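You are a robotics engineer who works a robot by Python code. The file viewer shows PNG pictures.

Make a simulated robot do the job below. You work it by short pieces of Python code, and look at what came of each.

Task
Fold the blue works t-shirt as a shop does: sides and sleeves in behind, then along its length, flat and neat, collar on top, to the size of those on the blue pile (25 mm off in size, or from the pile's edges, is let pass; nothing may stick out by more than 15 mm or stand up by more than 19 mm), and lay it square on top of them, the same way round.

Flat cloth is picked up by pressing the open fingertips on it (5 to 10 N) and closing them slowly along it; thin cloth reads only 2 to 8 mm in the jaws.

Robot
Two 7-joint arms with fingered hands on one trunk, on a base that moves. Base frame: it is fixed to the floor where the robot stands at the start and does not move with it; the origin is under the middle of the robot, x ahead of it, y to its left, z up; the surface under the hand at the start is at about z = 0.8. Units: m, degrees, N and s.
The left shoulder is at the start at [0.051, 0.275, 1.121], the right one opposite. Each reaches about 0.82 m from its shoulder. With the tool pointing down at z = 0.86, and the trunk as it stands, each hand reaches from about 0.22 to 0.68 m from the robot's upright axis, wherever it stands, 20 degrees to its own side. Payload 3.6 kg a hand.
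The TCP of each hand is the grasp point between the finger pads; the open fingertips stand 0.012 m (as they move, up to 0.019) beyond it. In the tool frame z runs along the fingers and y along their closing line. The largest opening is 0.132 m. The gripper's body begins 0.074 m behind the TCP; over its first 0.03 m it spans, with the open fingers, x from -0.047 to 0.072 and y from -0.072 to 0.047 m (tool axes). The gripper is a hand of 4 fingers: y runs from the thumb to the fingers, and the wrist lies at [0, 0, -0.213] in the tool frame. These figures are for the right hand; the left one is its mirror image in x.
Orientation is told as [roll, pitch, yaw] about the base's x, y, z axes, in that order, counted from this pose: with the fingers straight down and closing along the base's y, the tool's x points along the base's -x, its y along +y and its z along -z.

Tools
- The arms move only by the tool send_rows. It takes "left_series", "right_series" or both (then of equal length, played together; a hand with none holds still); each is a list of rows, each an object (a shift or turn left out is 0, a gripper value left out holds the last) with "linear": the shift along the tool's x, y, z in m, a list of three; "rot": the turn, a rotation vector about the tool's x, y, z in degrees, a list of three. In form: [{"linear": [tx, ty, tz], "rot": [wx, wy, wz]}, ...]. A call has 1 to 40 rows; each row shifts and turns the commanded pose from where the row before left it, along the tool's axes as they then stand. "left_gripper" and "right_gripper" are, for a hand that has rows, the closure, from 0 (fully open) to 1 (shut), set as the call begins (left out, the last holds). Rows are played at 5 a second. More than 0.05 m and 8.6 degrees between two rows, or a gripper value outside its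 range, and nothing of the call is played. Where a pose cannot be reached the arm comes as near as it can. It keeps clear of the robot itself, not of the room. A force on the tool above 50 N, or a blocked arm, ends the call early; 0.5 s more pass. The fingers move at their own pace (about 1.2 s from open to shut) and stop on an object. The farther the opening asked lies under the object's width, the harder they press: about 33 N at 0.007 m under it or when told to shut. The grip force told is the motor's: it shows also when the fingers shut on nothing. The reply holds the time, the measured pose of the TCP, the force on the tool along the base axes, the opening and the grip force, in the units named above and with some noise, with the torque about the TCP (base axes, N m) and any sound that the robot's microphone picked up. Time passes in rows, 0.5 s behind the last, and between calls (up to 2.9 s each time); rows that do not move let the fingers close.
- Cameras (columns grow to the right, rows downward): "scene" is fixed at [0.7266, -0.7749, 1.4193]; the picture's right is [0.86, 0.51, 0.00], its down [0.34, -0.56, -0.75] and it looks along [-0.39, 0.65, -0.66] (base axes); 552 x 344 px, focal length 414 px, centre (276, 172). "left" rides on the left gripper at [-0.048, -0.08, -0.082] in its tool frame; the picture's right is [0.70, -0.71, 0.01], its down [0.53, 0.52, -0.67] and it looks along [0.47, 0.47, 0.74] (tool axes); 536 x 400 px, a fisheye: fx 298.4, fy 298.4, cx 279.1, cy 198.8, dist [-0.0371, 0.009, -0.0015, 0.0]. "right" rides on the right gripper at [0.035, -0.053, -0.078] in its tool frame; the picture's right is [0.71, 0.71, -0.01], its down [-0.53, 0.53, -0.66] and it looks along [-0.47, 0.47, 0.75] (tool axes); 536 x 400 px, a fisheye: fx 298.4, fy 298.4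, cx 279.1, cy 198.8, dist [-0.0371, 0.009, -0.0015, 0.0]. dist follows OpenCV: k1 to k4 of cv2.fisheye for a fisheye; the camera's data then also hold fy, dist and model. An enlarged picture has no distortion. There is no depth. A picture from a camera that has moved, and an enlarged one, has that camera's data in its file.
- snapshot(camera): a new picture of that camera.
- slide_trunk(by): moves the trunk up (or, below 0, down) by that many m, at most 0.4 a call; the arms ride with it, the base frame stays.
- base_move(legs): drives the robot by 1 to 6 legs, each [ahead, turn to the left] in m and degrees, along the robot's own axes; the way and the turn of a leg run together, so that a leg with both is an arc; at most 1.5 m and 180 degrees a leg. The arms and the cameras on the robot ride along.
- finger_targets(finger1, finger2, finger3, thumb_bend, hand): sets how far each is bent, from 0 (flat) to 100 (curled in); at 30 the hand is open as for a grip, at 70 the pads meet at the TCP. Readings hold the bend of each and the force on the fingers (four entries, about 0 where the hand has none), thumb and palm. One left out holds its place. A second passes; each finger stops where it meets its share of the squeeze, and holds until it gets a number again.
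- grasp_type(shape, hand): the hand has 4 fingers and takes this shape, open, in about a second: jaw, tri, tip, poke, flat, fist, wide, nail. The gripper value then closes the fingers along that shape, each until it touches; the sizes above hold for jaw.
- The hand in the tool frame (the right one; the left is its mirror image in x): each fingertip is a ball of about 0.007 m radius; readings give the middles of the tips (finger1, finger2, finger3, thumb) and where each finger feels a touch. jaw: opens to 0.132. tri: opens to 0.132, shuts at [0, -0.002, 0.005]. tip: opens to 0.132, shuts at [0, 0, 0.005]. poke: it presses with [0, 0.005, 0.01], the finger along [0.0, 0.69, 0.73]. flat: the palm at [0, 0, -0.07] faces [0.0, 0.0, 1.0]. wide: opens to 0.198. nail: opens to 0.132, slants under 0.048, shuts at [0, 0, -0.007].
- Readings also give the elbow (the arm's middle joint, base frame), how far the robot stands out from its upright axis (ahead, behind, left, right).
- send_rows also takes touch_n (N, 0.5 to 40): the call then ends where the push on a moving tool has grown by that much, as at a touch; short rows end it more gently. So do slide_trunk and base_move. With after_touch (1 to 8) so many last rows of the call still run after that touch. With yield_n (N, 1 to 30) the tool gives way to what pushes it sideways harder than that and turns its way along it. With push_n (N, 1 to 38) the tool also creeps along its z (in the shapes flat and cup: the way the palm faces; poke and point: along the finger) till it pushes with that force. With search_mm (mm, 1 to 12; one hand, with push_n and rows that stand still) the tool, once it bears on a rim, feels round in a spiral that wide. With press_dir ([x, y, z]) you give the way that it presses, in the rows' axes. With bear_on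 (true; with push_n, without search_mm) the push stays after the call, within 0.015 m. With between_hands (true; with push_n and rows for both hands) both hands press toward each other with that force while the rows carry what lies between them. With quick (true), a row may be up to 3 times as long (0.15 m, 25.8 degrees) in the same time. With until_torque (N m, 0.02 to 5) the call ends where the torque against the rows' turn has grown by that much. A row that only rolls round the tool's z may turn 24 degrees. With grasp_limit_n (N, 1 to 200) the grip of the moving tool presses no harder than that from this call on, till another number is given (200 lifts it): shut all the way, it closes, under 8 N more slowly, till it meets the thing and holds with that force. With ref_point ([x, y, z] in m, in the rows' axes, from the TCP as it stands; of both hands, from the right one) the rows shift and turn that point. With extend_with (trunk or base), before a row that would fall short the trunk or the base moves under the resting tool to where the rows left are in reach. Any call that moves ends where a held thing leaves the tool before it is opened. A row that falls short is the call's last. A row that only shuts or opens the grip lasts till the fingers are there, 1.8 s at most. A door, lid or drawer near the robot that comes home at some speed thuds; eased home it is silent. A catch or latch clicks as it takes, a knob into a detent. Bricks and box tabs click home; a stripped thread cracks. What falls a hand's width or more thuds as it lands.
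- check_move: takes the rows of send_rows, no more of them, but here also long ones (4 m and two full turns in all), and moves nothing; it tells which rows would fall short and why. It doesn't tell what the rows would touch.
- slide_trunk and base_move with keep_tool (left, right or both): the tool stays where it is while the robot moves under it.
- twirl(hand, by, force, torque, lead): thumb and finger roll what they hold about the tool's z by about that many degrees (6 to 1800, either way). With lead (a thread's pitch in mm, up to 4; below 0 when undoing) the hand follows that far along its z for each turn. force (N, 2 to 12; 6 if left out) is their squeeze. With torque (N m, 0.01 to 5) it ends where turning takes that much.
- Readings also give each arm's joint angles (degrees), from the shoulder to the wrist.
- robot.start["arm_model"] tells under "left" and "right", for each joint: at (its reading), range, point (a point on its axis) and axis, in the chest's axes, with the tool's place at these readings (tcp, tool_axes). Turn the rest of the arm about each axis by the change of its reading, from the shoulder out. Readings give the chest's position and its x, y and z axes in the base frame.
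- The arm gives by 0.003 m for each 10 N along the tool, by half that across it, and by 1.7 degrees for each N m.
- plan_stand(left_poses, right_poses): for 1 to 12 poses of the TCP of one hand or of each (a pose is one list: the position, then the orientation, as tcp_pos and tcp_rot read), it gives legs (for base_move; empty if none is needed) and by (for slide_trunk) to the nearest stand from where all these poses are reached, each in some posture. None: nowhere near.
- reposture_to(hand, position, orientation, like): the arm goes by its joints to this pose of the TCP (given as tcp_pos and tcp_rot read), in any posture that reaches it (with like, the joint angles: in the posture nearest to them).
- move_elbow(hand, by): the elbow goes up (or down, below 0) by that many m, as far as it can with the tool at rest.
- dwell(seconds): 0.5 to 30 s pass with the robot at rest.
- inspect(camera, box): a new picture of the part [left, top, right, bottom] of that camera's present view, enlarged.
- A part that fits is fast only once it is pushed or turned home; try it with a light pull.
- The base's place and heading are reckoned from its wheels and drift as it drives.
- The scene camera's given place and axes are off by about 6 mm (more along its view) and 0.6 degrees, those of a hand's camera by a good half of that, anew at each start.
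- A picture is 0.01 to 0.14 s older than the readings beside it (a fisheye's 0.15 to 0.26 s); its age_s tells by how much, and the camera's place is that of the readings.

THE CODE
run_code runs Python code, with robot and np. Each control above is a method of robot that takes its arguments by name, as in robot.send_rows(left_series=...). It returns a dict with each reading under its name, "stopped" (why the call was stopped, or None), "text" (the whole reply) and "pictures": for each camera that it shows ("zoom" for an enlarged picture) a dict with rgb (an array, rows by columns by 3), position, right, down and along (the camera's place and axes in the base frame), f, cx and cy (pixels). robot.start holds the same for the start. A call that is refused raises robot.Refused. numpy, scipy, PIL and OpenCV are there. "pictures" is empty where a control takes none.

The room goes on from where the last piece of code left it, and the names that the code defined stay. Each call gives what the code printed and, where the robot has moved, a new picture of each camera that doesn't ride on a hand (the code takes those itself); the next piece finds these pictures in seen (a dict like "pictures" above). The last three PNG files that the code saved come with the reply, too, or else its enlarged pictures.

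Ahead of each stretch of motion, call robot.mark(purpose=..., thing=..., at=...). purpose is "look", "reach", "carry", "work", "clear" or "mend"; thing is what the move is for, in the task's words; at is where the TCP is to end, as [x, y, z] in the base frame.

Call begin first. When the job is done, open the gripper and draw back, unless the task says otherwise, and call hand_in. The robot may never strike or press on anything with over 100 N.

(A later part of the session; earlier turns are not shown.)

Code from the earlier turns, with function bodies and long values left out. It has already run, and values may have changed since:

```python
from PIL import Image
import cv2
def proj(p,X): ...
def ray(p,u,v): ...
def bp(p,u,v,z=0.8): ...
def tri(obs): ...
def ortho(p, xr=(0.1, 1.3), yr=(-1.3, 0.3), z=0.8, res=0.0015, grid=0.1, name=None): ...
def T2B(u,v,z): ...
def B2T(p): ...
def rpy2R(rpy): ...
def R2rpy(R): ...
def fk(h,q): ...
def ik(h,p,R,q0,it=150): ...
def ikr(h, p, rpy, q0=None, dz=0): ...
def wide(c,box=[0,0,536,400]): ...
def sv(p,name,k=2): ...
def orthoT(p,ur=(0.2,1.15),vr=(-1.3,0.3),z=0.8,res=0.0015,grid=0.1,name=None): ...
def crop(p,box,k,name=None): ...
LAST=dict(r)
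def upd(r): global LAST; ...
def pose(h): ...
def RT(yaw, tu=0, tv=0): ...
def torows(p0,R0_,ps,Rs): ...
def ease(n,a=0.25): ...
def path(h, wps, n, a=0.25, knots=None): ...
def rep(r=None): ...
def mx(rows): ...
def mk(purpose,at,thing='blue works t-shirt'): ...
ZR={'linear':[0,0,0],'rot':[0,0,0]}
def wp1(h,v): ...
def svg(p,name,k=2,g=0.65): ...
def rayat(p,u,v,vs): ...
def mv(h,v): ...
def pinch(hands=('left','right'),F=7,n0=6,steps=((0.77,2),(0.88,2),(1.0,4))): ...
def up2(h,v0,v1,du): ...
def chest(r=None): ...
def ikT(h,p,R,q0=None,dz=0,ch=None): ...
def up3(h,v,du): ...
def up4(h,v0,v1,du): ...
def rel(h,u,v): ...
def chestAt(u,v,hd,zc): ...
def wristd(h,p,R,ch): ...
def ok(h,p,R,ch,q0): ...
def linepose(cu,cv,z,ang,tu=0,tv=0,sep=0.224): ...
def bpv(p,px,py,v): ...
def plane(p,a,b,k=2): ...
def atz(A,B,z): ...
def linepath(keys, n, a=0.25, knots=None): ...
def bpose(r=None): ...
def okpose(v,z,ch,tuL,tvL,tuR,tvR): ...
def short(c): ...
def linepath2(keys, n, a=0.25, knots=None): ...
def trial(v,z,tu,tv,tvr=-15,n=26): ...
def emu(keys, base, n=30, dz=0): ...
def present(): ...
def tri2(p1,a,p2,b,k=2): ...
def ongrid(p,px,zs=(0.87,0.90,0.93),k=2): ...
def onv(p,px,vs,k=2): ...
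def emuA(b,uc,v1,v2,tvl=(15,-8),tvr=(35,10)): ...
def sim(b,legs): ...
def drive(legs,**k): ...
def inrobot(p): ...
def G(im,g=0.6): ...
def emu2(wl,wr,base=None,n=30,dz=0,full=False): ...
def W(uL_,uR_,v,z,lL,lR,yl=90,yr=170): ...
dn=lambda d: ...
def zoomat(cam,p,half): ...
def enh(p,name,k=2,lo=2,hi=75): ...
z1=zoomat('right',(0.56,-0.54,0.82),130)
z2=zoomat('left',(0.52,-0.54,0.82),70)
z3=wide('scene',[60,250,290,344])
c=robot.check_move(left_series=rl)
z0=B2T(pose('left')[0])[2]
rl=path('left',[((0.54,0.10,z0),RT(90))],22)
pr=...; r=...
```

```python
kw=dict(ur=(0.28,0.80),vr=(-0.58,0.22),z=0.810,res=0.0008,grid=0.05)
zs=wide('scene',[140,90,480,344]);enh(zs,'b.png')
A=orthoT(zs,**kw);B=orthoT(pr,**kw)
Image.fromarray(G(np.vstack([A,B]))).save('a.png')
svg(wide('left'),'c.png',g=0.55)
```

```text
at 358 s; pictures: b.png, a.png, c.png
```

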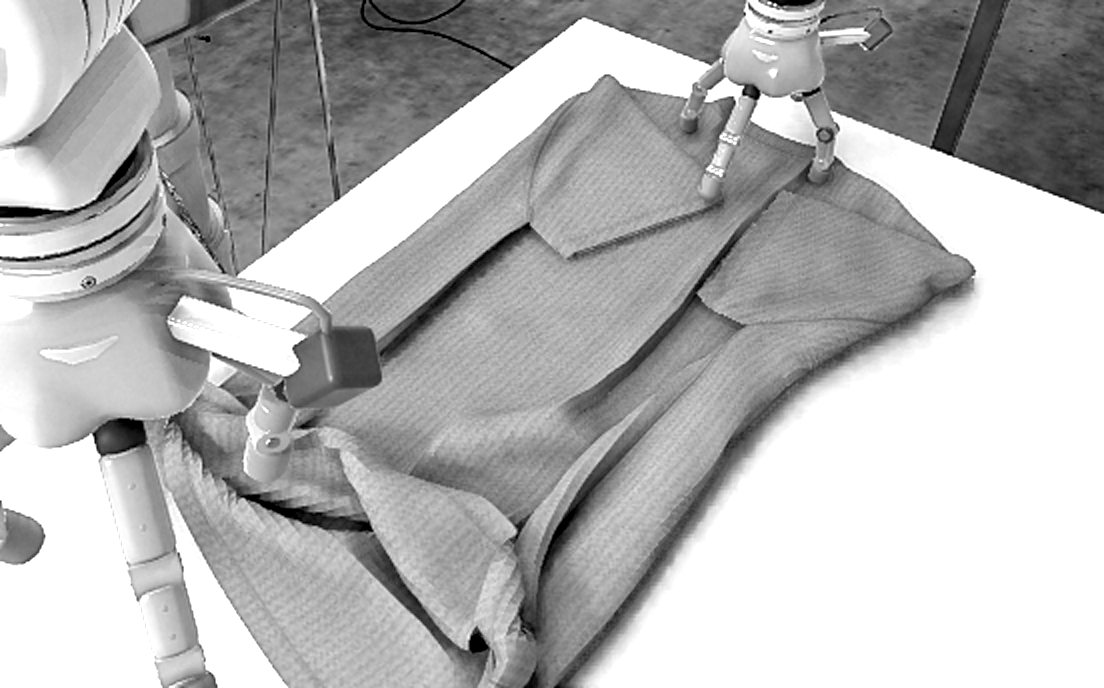

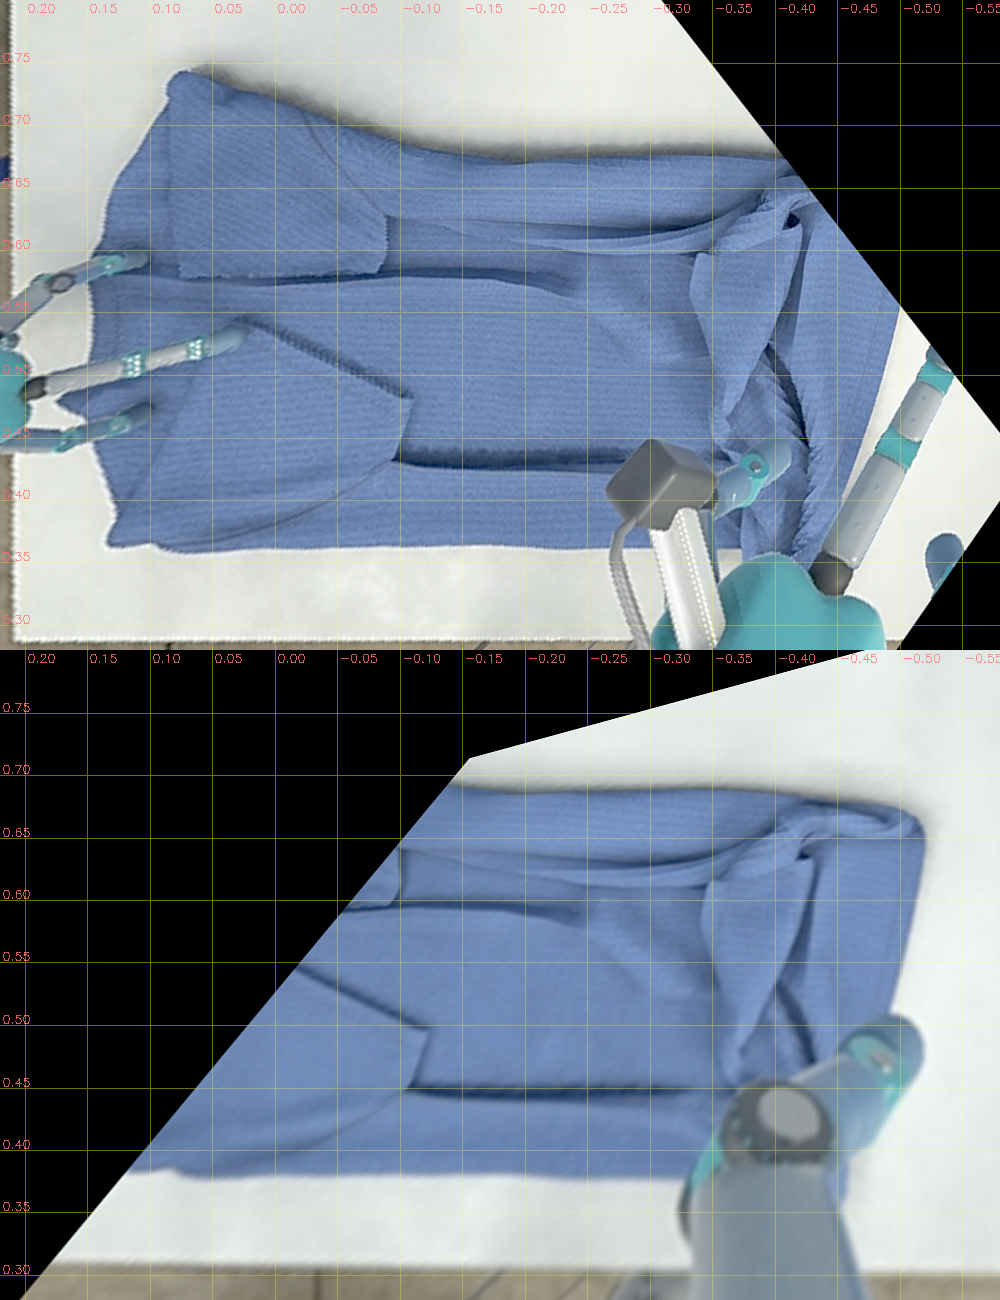

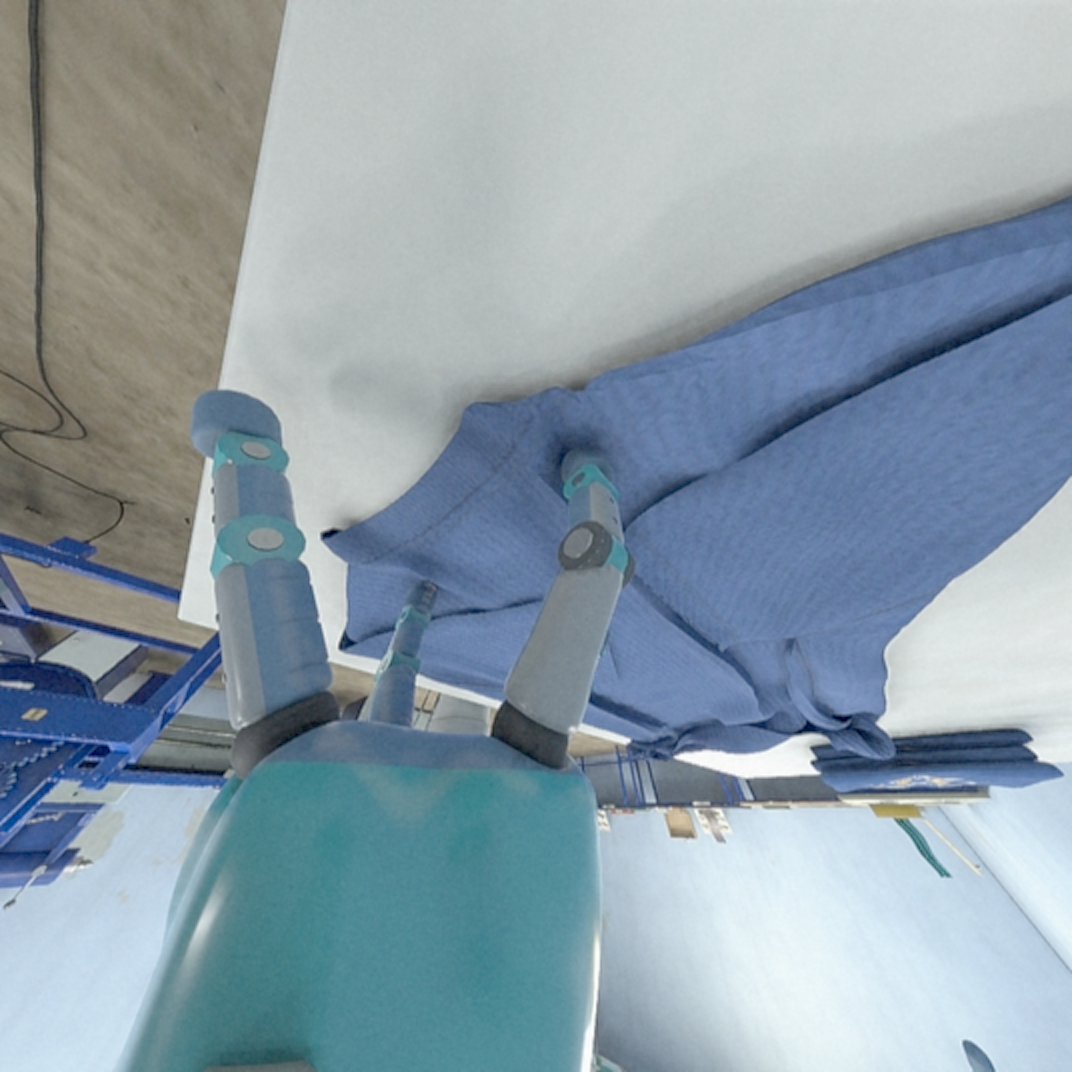

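```python
mk('clear',(0.545,0.08,0.9))
rl=path('left',[((0.539,0.10,0.86),RT(90)),((0.547,0.078,0.905),RT(90))],7)
rr=path('right',[((0.56,-0.46,1.04),RT(120))],7)
r=upd(robot.send_rows(left_series=rl,right_series=rr))
mk('reach',(0.617,0.07,0.9))
r=drive([[0.07,0]])
rr=path('right',[((0.61,-0.345,0.915),RT(90))],11);rl=path('left',[((0.618,0.068,0.885),RT(90))],11)
c=robot.check_move(left_series=rl,right_series=rr);print(short(c),mx(rr))
if short(c)=='OK':
    r=upd(robot.send_rows(left_series=rl,right_series=rr,left_gripper=0.62,right_gripper=0.6));rep(r)
    pl=wide('left');pr=wide('right');svg(pl,'b.png',g=0.55);svg(pr,'c.png',g=0.55);svg(robot.snapshot(camera='scene')['pictures']['scene'],'a.png',g=0.55)
```

```text
360.5 None (np.float64(0.1235), np.float64(-0.2125), np.float64(-6.6)) 0.1239 0.073
OK (np.float64(0.031), np.float64(6.5))
t 363.2 stopped None
left [0.6185 0.0677 0.8844] rot [-0.3, 0.0, 82.8] F [-0.2  0.2  0.2] open 0.0505 grip 0.1 q [ 66.  70. -72. 102. -94.  78.  54.]
right [ 0.6104 -0.3445  0.9155] rot [0.2, -0.1, 82.6] F [-0.3 -0.  -0.2] open 0.0524 grip 0.0 q [ 92.  31. -89.  80. -82.  76.  59.]
at 363 s; pictures: scene, b.png, c.png, a.png
```

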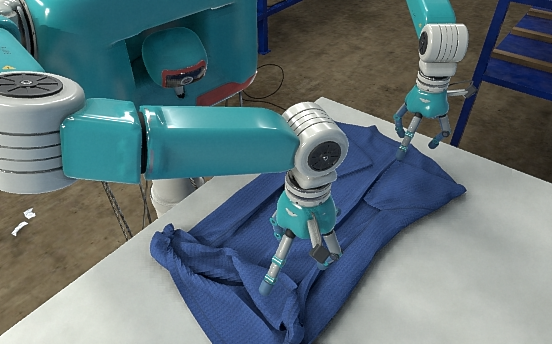

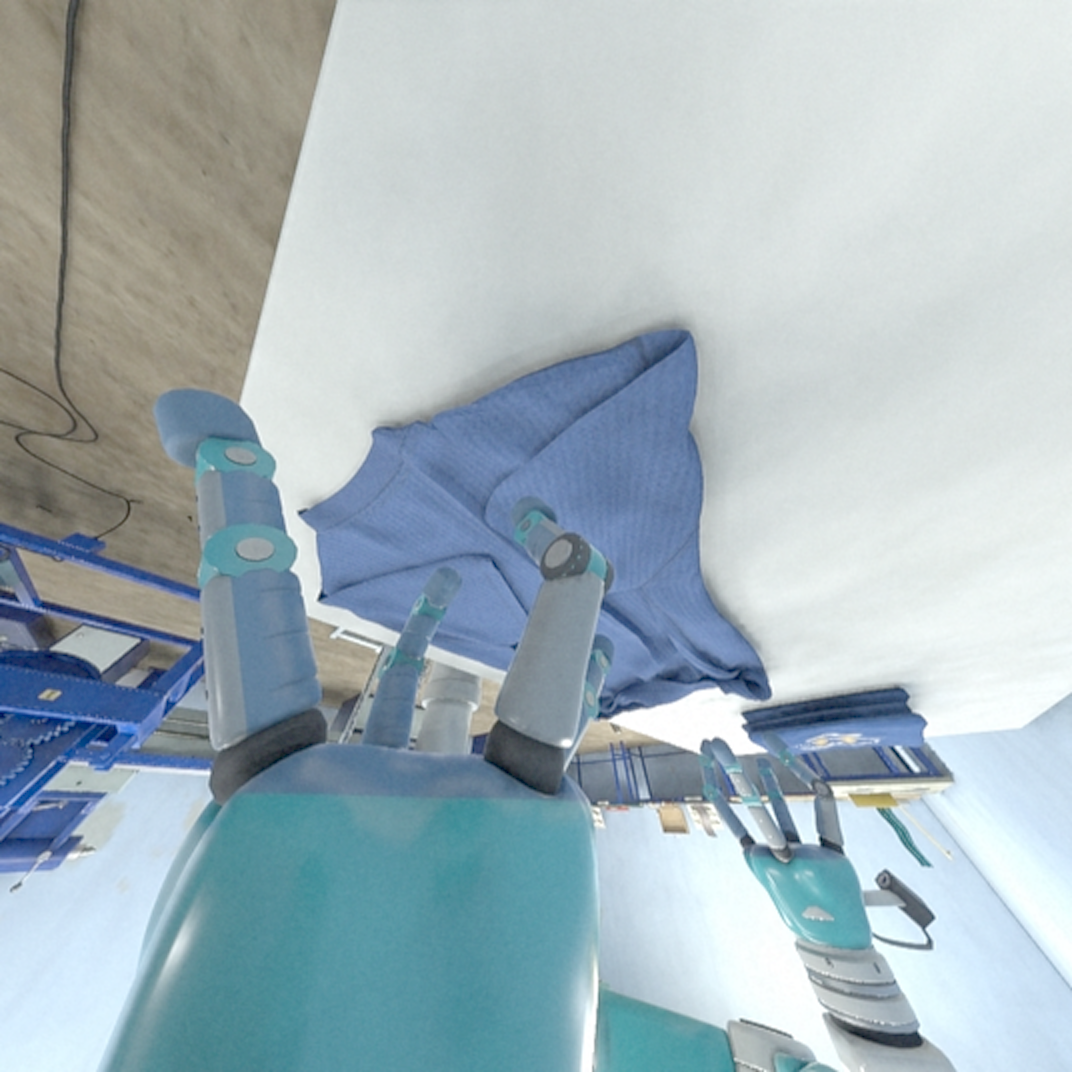

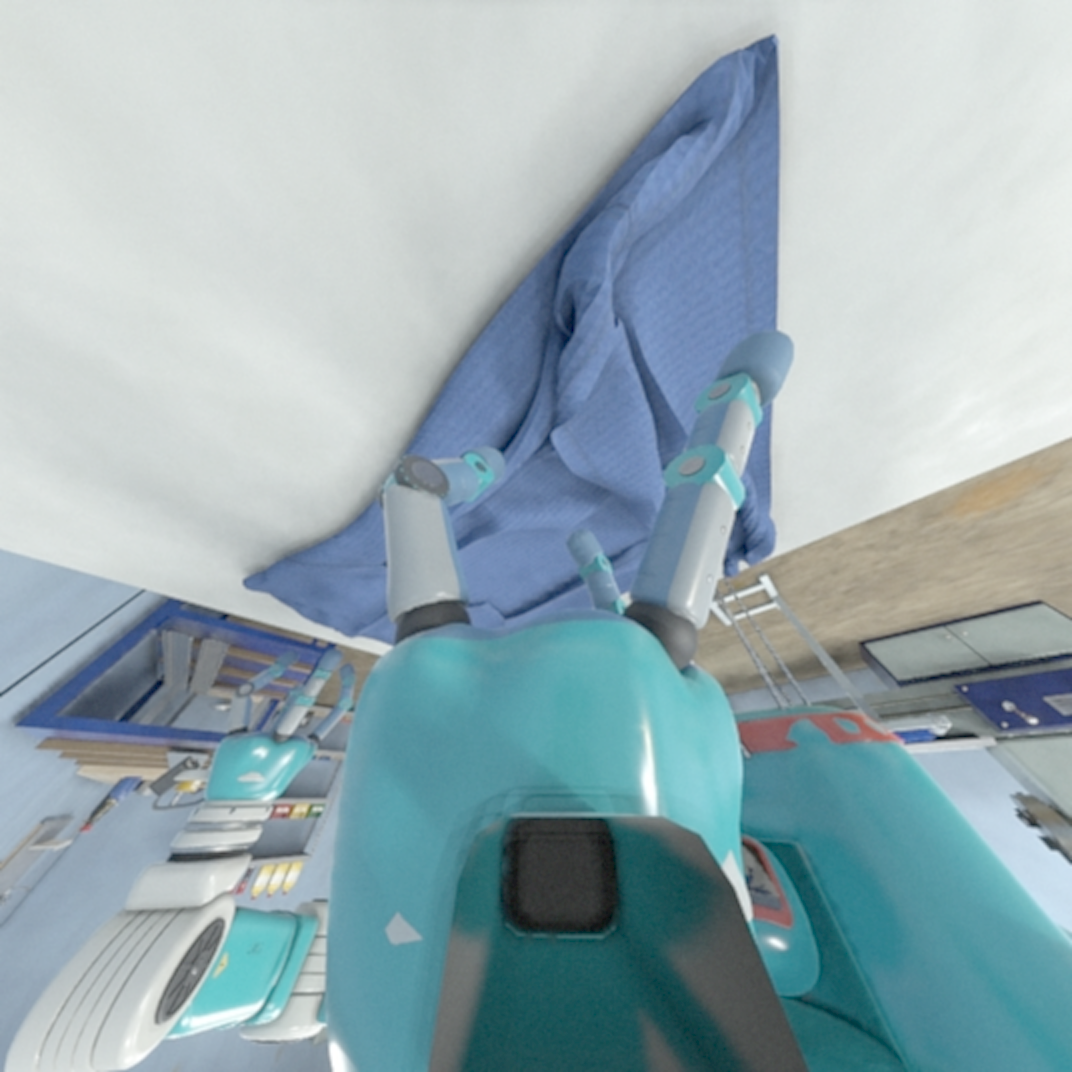

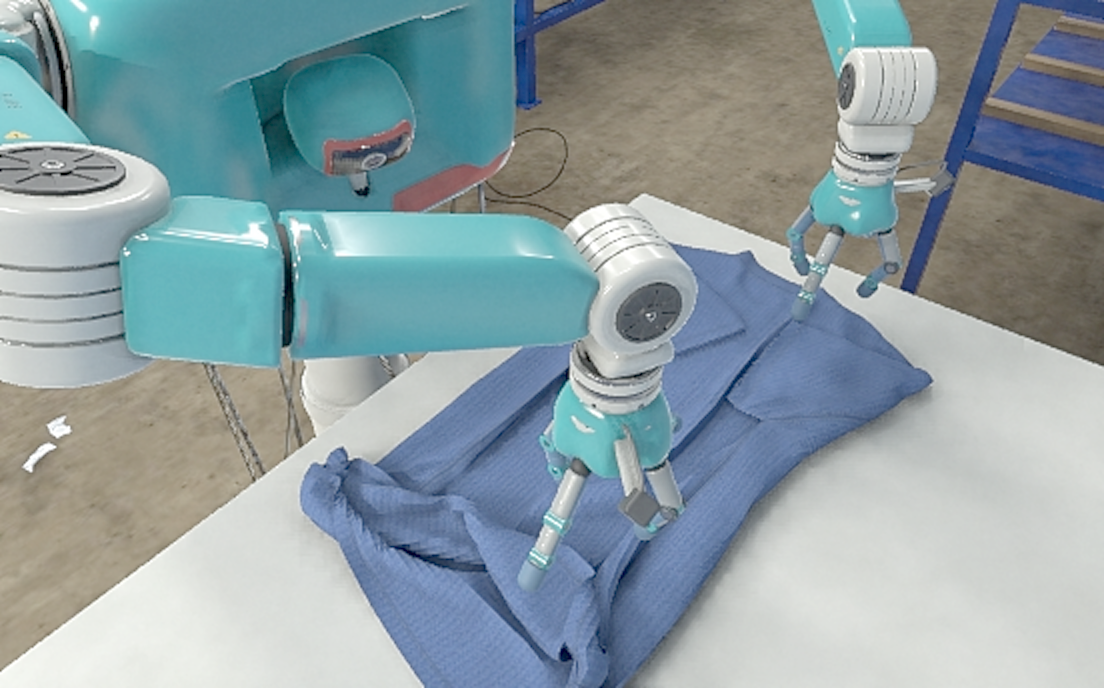

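```python
z1=zoomat('right',(0.625,-0.38,0.825),115);enh(z1,'a.png')
z3=wide('scene',[225,245,345,344]);enh(z3,'b.png')
kw=dict(ur=(0.52,0.78),vr=(-0.1,0.18),z=0.808,res=0.0004,grid=0.02)
kw2=dict(ur=(0.48,0.74),vr=(-0.55,-0.27),z=0.825,res=0.0004,grid=0.02)
Image.fromarray(G(np.hstack([orthoT(pl,**kw),orthoT(pr,**kw2)]))).save('c.png')
```

```text
at 363 s; pictures: a.png, b.png, c.png
```

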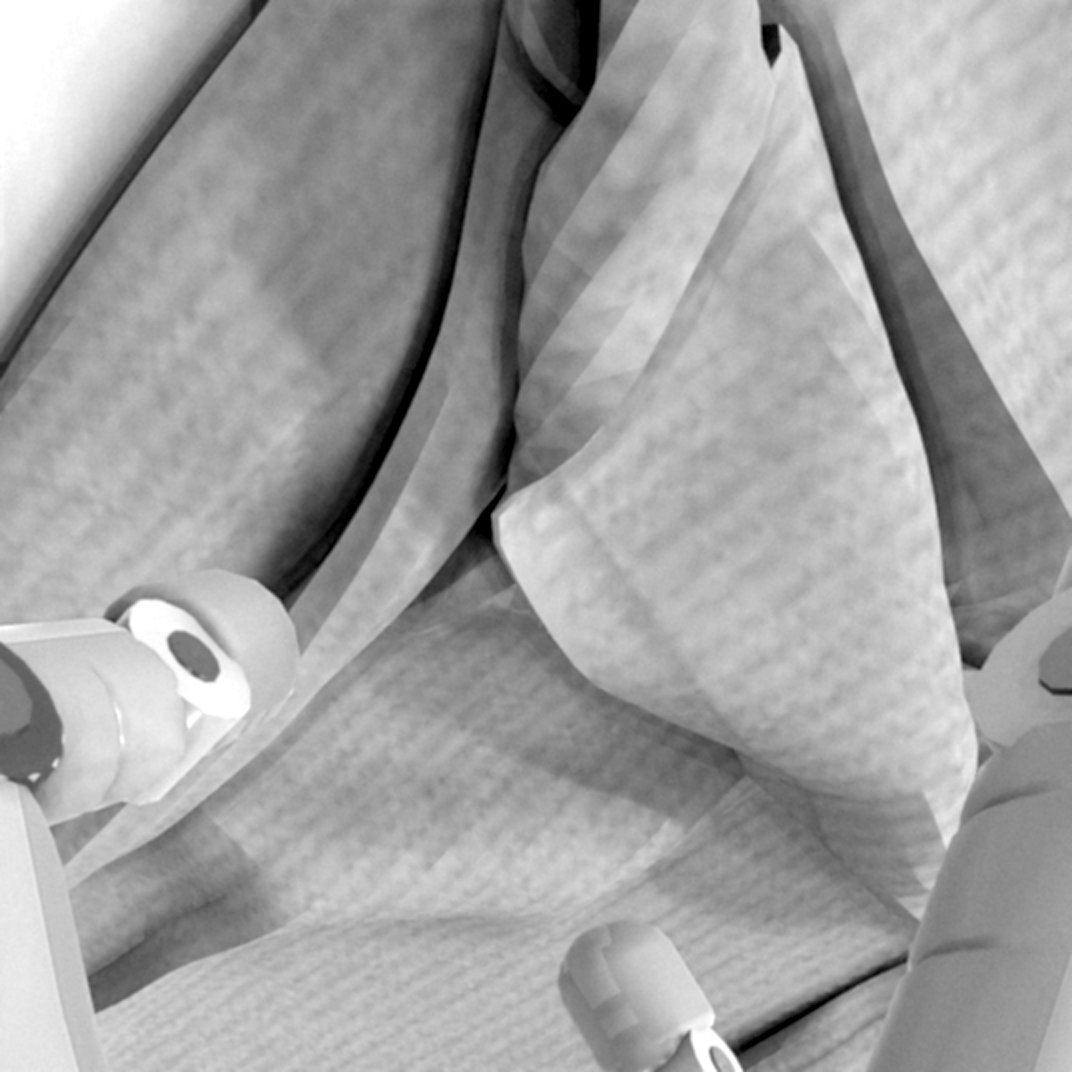

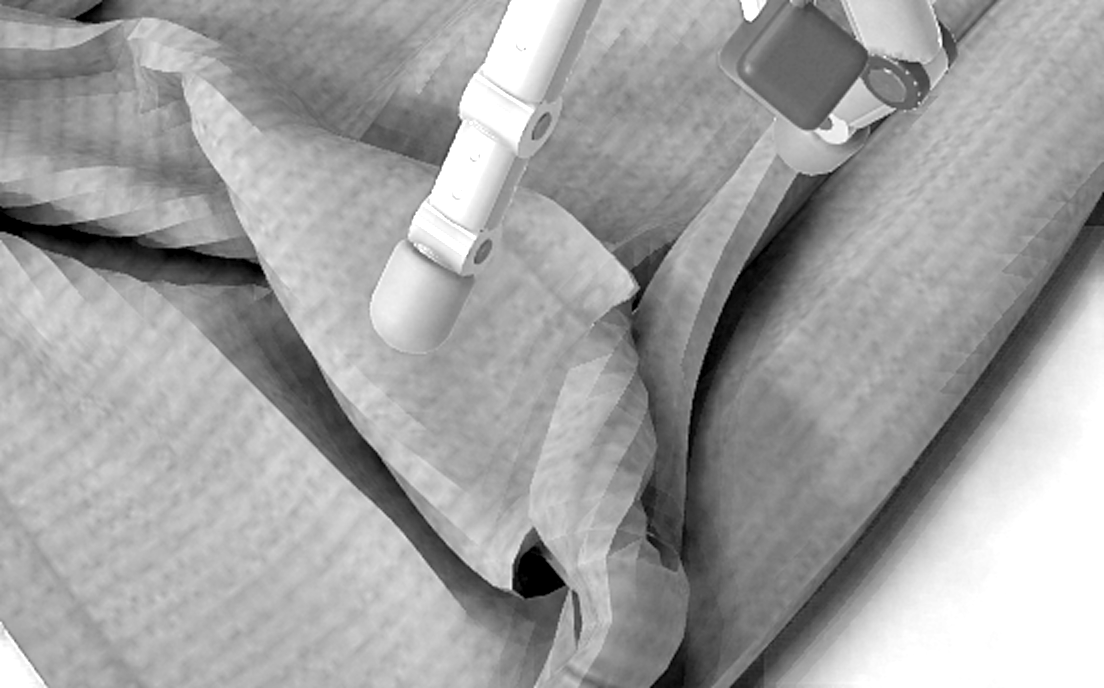

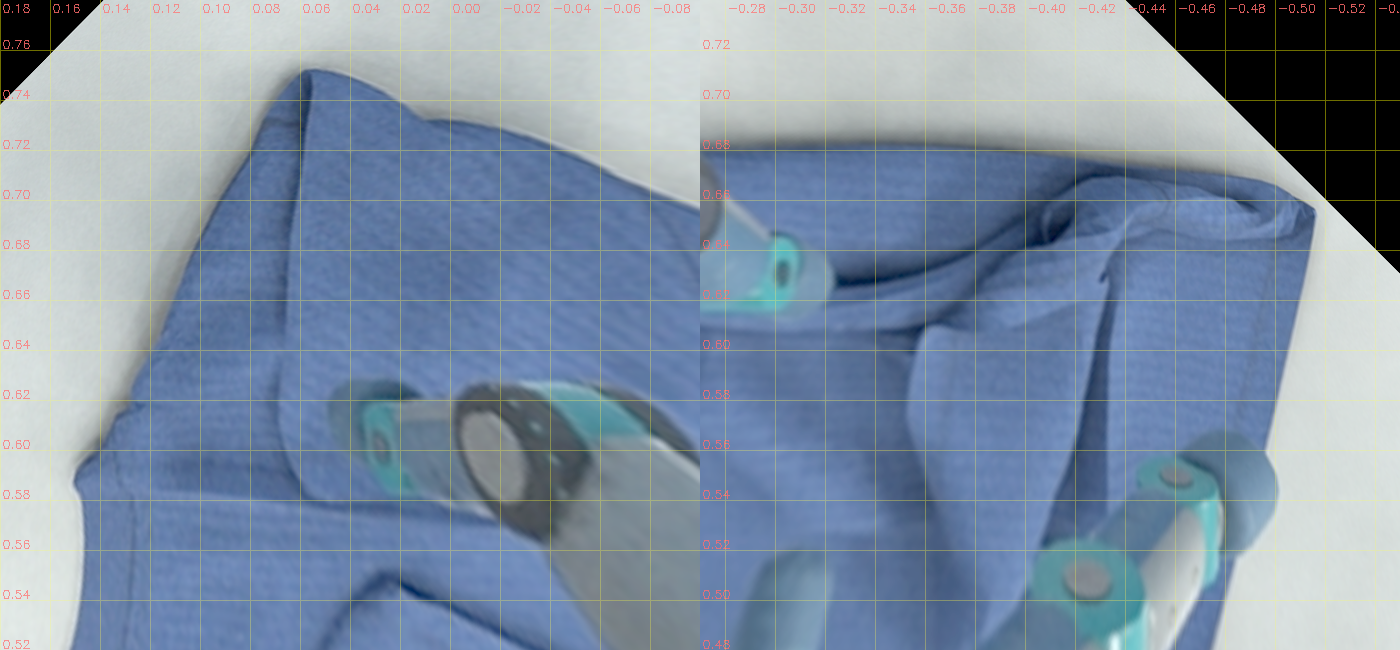

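```python
print('corner',tri2(z1,(497,515),z3,(637,290)),'kink',tri2(z1,(590,680),z3,(555,200)),'hole',tri2(z1,(790,35),z3,(515,590)))
for nm,p,px in [('corner',z1,(497,515)),('kink',z1,(590,680))]: print(nm,[B2T(bp(p,px[0]/2,px[1]/2,z)).round(3) for z in (0.81,0.82,0.83,0.84)])
print('cornerS',[B2T(bp(z3,637/2,290/2,z)).round(3) for z in (0.81,0.82,0.83,0.84)])
# where the scene camera sees the right fingertips against their told places
p,R=pose('right');tips=np.array([p+R@np.array(t) for t in LAST['right_fingertips']]);print([B2T(t).round(3) for t in tips],(2*proj(z3,tips)).round(0))
```

```text
corner (array([ 0.62 , -0.371,  0.866]), np.float64(0.001)) kink (array([ 0.592, -0.363,  0.866]), np.float64(0.002)) hole (array([ 0.631, -0.431,  0.837]), np.float64(0.002))
corner [array([ 0.604, -0.359,  0.81 ]), array([ 0.607, -0.361,  0.82 ]), array([ 0.61 , -0.363,  0.83 ]), array([ 0.613, -0.365,  0.84 ])]
kink [array([ 0.564, -0.349,  0.81 ]), array([ 0.569, -0.352,  0.82 ]), array([ 0.574, -0.354,  0.83 ]), array([ 0.579, -0.357,  0.84 ])]
cornerS [array([ 0.599, -0.339,  0.81 ]), array([ 0.603, -0.345,  0.82 ]), array([ 0.606, -0.35 ,  0.83 ]), array([ 0.61 , -0.356,  0.84 ])]
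[array([ 0.61 , -0.436,  0.921]), array([ 0.578, -0.344,  0.911]), array([ 0.611, -0.252,  0.921]), array([ 0.643, -0.345,  0.91 ])] [[ 412.  333.]
 [ 564.   -5.]
 [ 910. -206.]
 [ 804.  150.]]
at 363 s; pictures: none, as the robot has not moved
```

```python
z2=zoomat('left',(0.60,-0.37,0.83),50);enh(z2,'a.png')
for z in (0.82,0.83,0.84,0.85,0.866):
    X=bp(z1,497/2,515/2,z);Y=bp(z1,590/2,680/2,z);print(z,(2*proj(z2,X)).round(0),(2*proj(z2,Y)).round(0))
```

```text
0.82 [399. 365.] [239. 394.]
0.83 [435. 407.] [279. 433.]
0.84 [474. 450.] [321. 474.]
0.85 [513. 495.] [365. 517.]
0.866 [581. 571.] [440. 590.]
at 363 s; pictures: a.png
```

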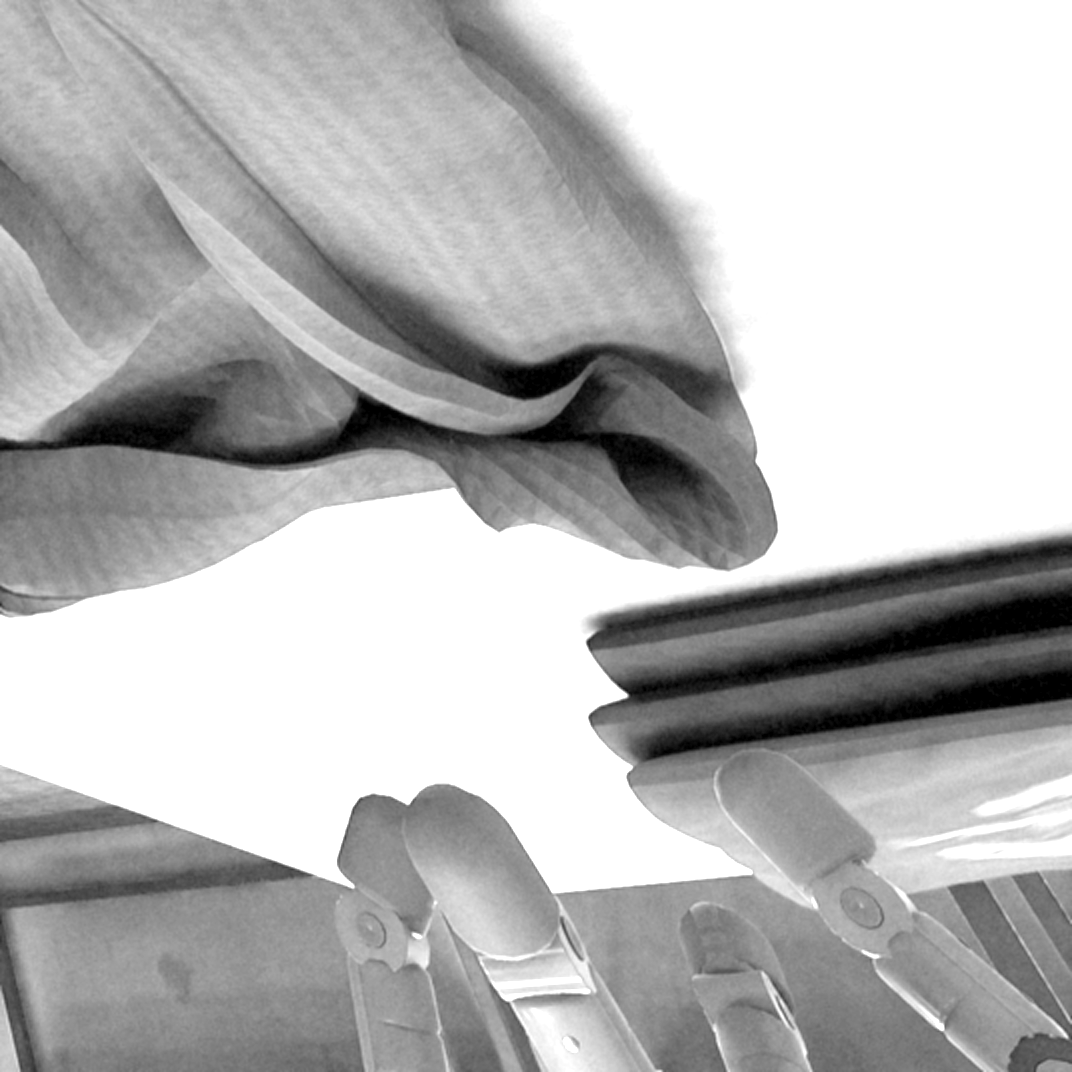

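```python
mk('mend',(0.628,0.057,0.815))
rl=path('left',[((0.628,0.057,0.822),RT(90))],8);rr=path('right',[((0.622,-0.38,0.89),RT(90)),((0.622,-0.384,0.842),RT(90))],8)
r=upd(robot.send_rows(left_series=rl,right_series=rr,right_gripper=0.56));rep(r)
zb=wide('right');svg(zb,'a.png',g=0.55)
r=upd(robot.send_rows(right_series=[ZR]*4,right_gripper=1.0))
pinch(('left',),F=4,n0=6,steps=((0.75,2),(0.88,2),(1.0,4)))
mk('mend',(0.63,0.05,0.88))
rl=path('left',[((0.635,0.052,0.875),RT(88))],7);rr=path('right',[((0.628,-0.42,0.905),RT(90))],7)
r=upd(robot.send_rows(left_series=rl,right_series=rr));rep(r)
pl=wide('left');pr=wide('right');svg(pl,'b.png',g=0.55);svg(pr,'c.png',g=0.55)
```

```text
t 365.9 stopped None
left [0.628  0.0572 0.822 ] rot [0.3, 0.0, 82.9] F [-0.2 -0.   0.6] open 0.0505 grip 0.1 q [ 62.  63. -75.  95. -98.  73.  53.]
right [ 0.6233 -0.383   0.8417] rot [0.1, -0.1, 82.7] F [-0.2 -0.1  0. ] open 0.0581 grip 0.2 q [ 84.  31. -92.  75. -87.  70.  53.]
t 370.6 stopped None
left [0.6276 0.0576 0.8145] rot [0.2, 0.0, 82.9] F [-0.3 -0.7  2.8] open 0.0509 grip 0.0 q [ 62.  62. -75.  95. -99.  72.  53.]
right [ 0.6233 -0.3832  0.8417] rot [0.1, -0.1, 82.7] F [-0.2 -0.2  0. ] open 0.0 grip 33.5 q [ 84.  31. -92.  75. -87.  70.  53.]
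t 374.9 stopped None
left [0.6281 0.0571 0.8128] rot [0.1, 0.0, 82.9] F [ 0.1 -0.1  3.8] open 0.0118 grip 33.2 q [ 61.  62. -75.  94. -99.  72.  53.]
right [ 0.6234 -0.383   0.8412] rot [0.1, -0.1, 82.7] F [-0.2 -0.2 -0.2] open 0.0 grip 33.2 q [ 84.  31. -92.  75. -87.  70.  53.]
t 376.9 stopped None
left [0.634  0.0525 0.8737] rot [0.4, 0.0, 81.0] F [-0.3 -0.1 -0.4] open 0.0118 grip 32.4 q [ 67.  65. -72.  97. -94.  78.  51.]
right [ 0.6277 -0.4206  0.9057] rot [0.1, -0.2, 83.2] F [-0.1  0.3 -0.5] open 0.0 grip 33.0 q [ 89.  40. -90.  80. -82.  74.  50.]
at 377 s; pictures: scene, a.png, b.png, c.png
```

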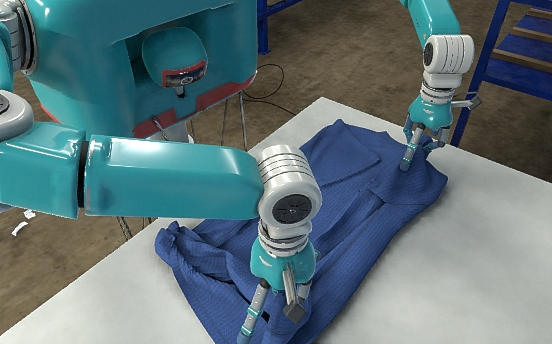

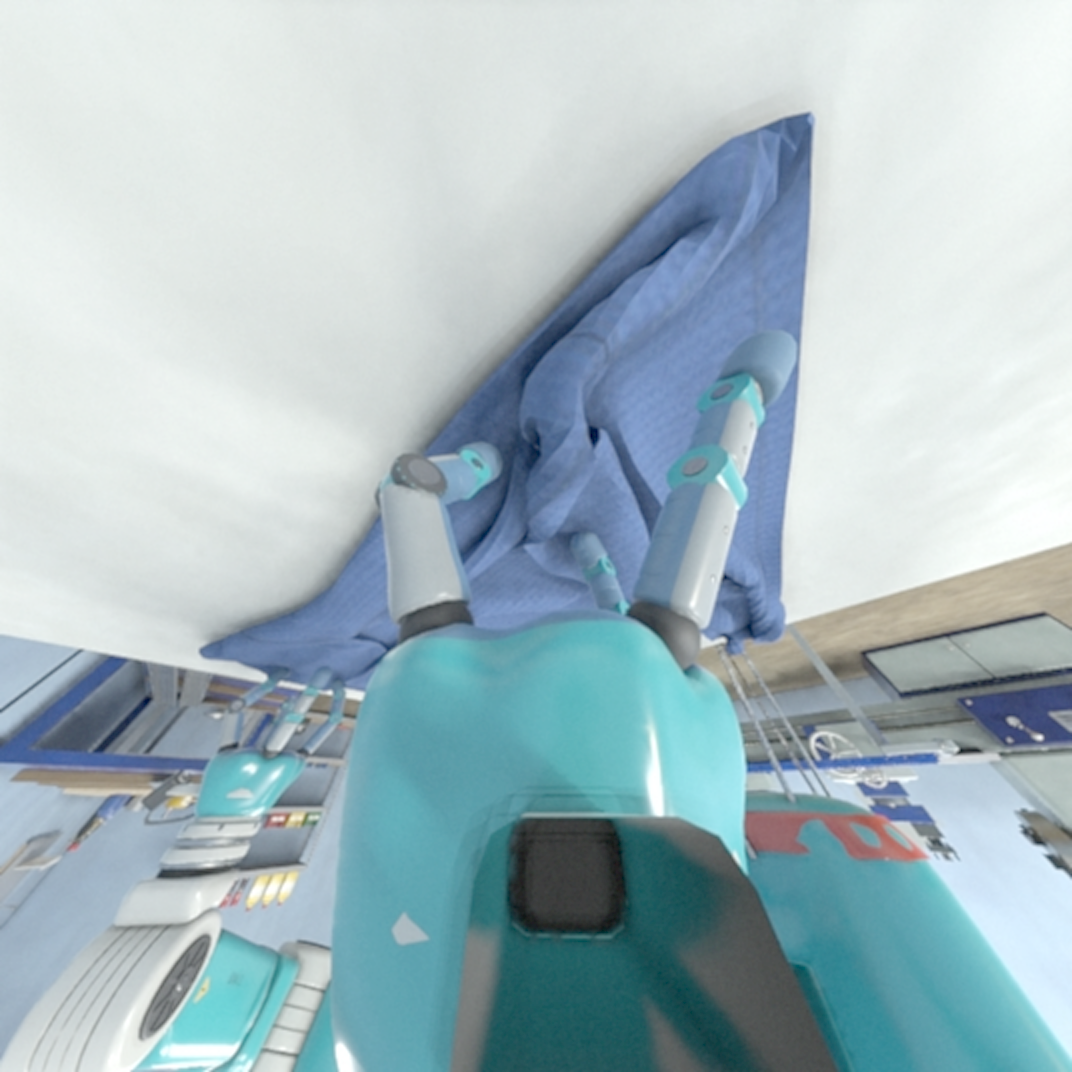

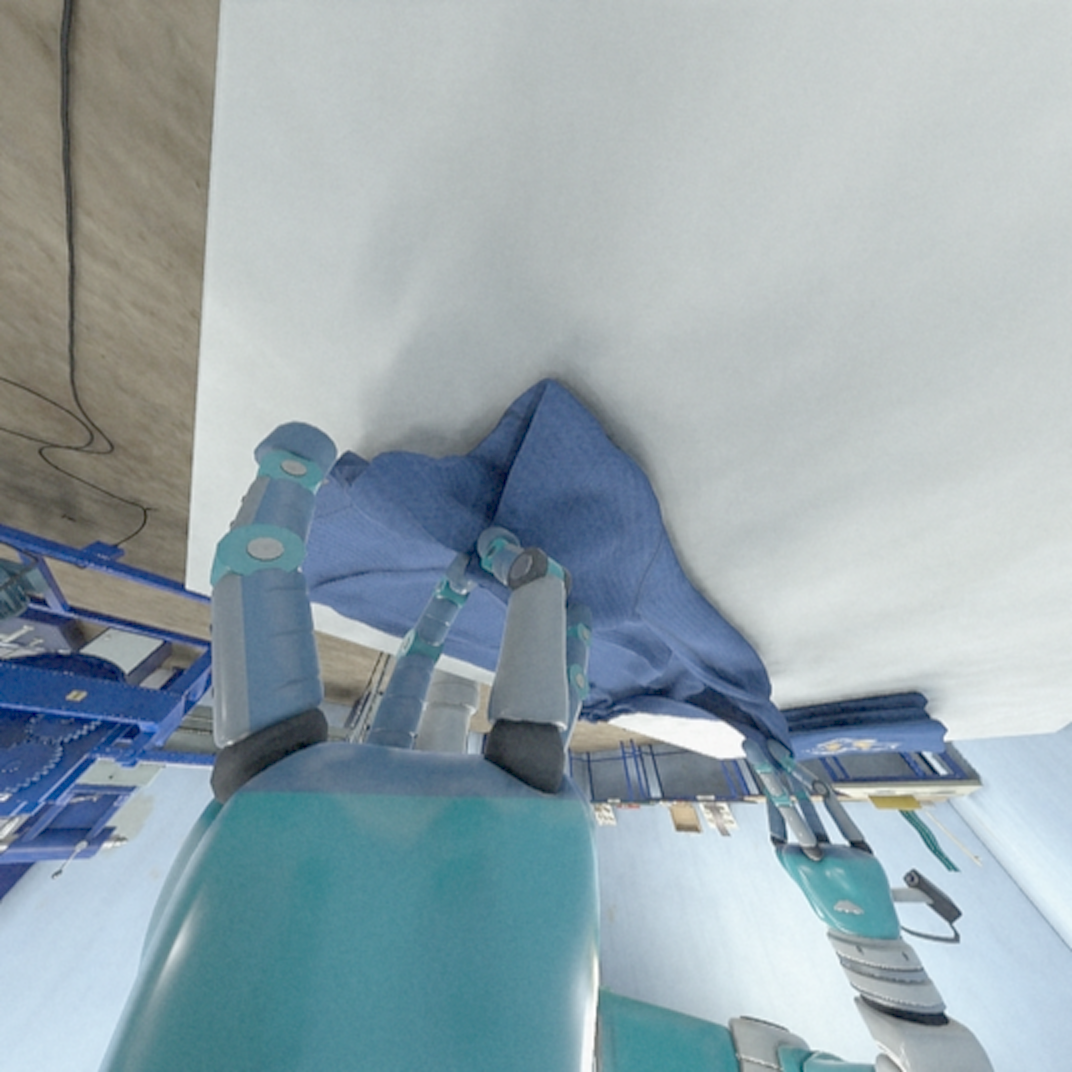

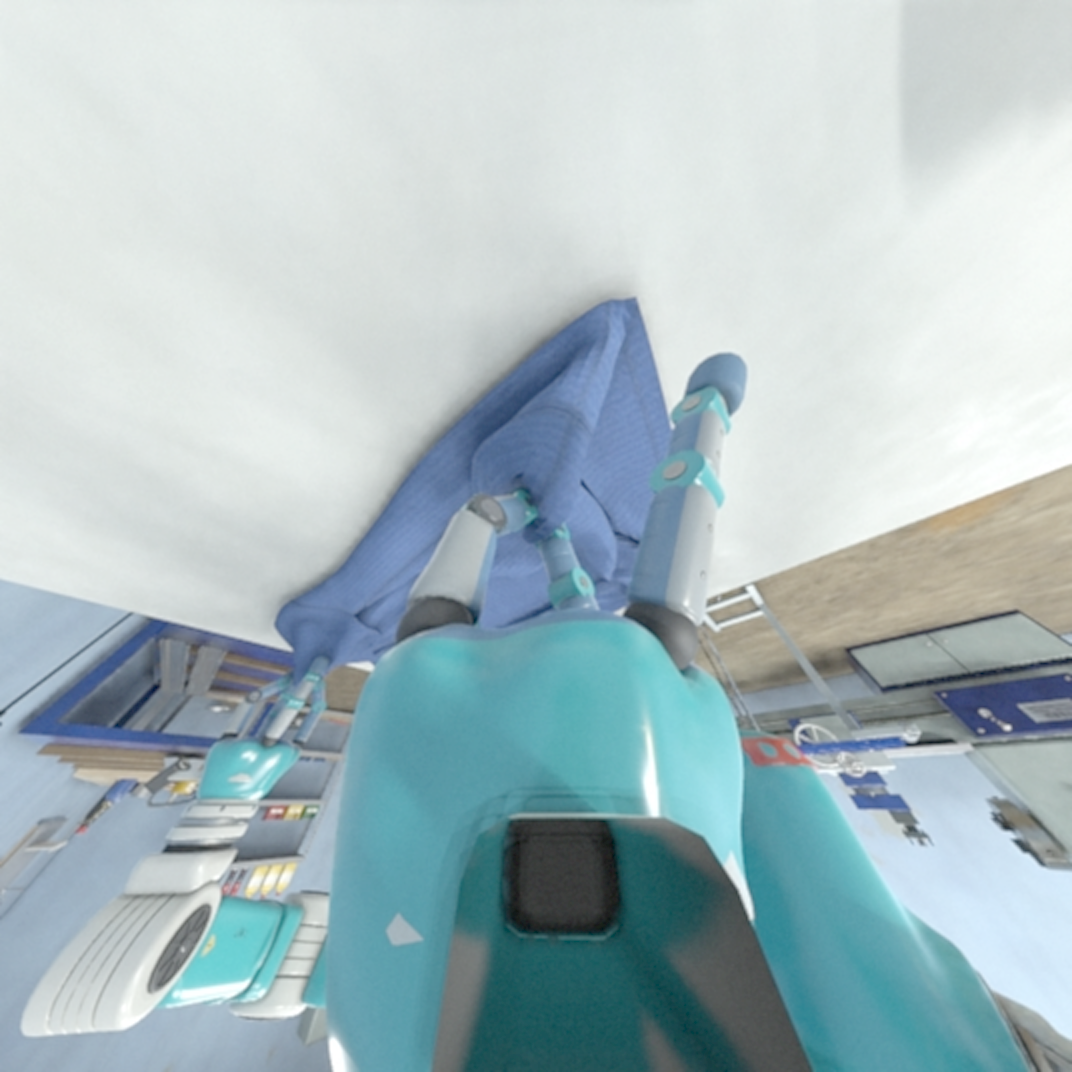

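```python
enh(wide('scene',[350,100,470,230]),'a.png')
enh(zoomat('left',(0.635,0.07,0.85),125),'b.png')
enh(zoomat('right',(0.64,-0.45,0.86),125),'c.png')
```

```text
at 377 s; pictures: a.png, b.png, c.png
```

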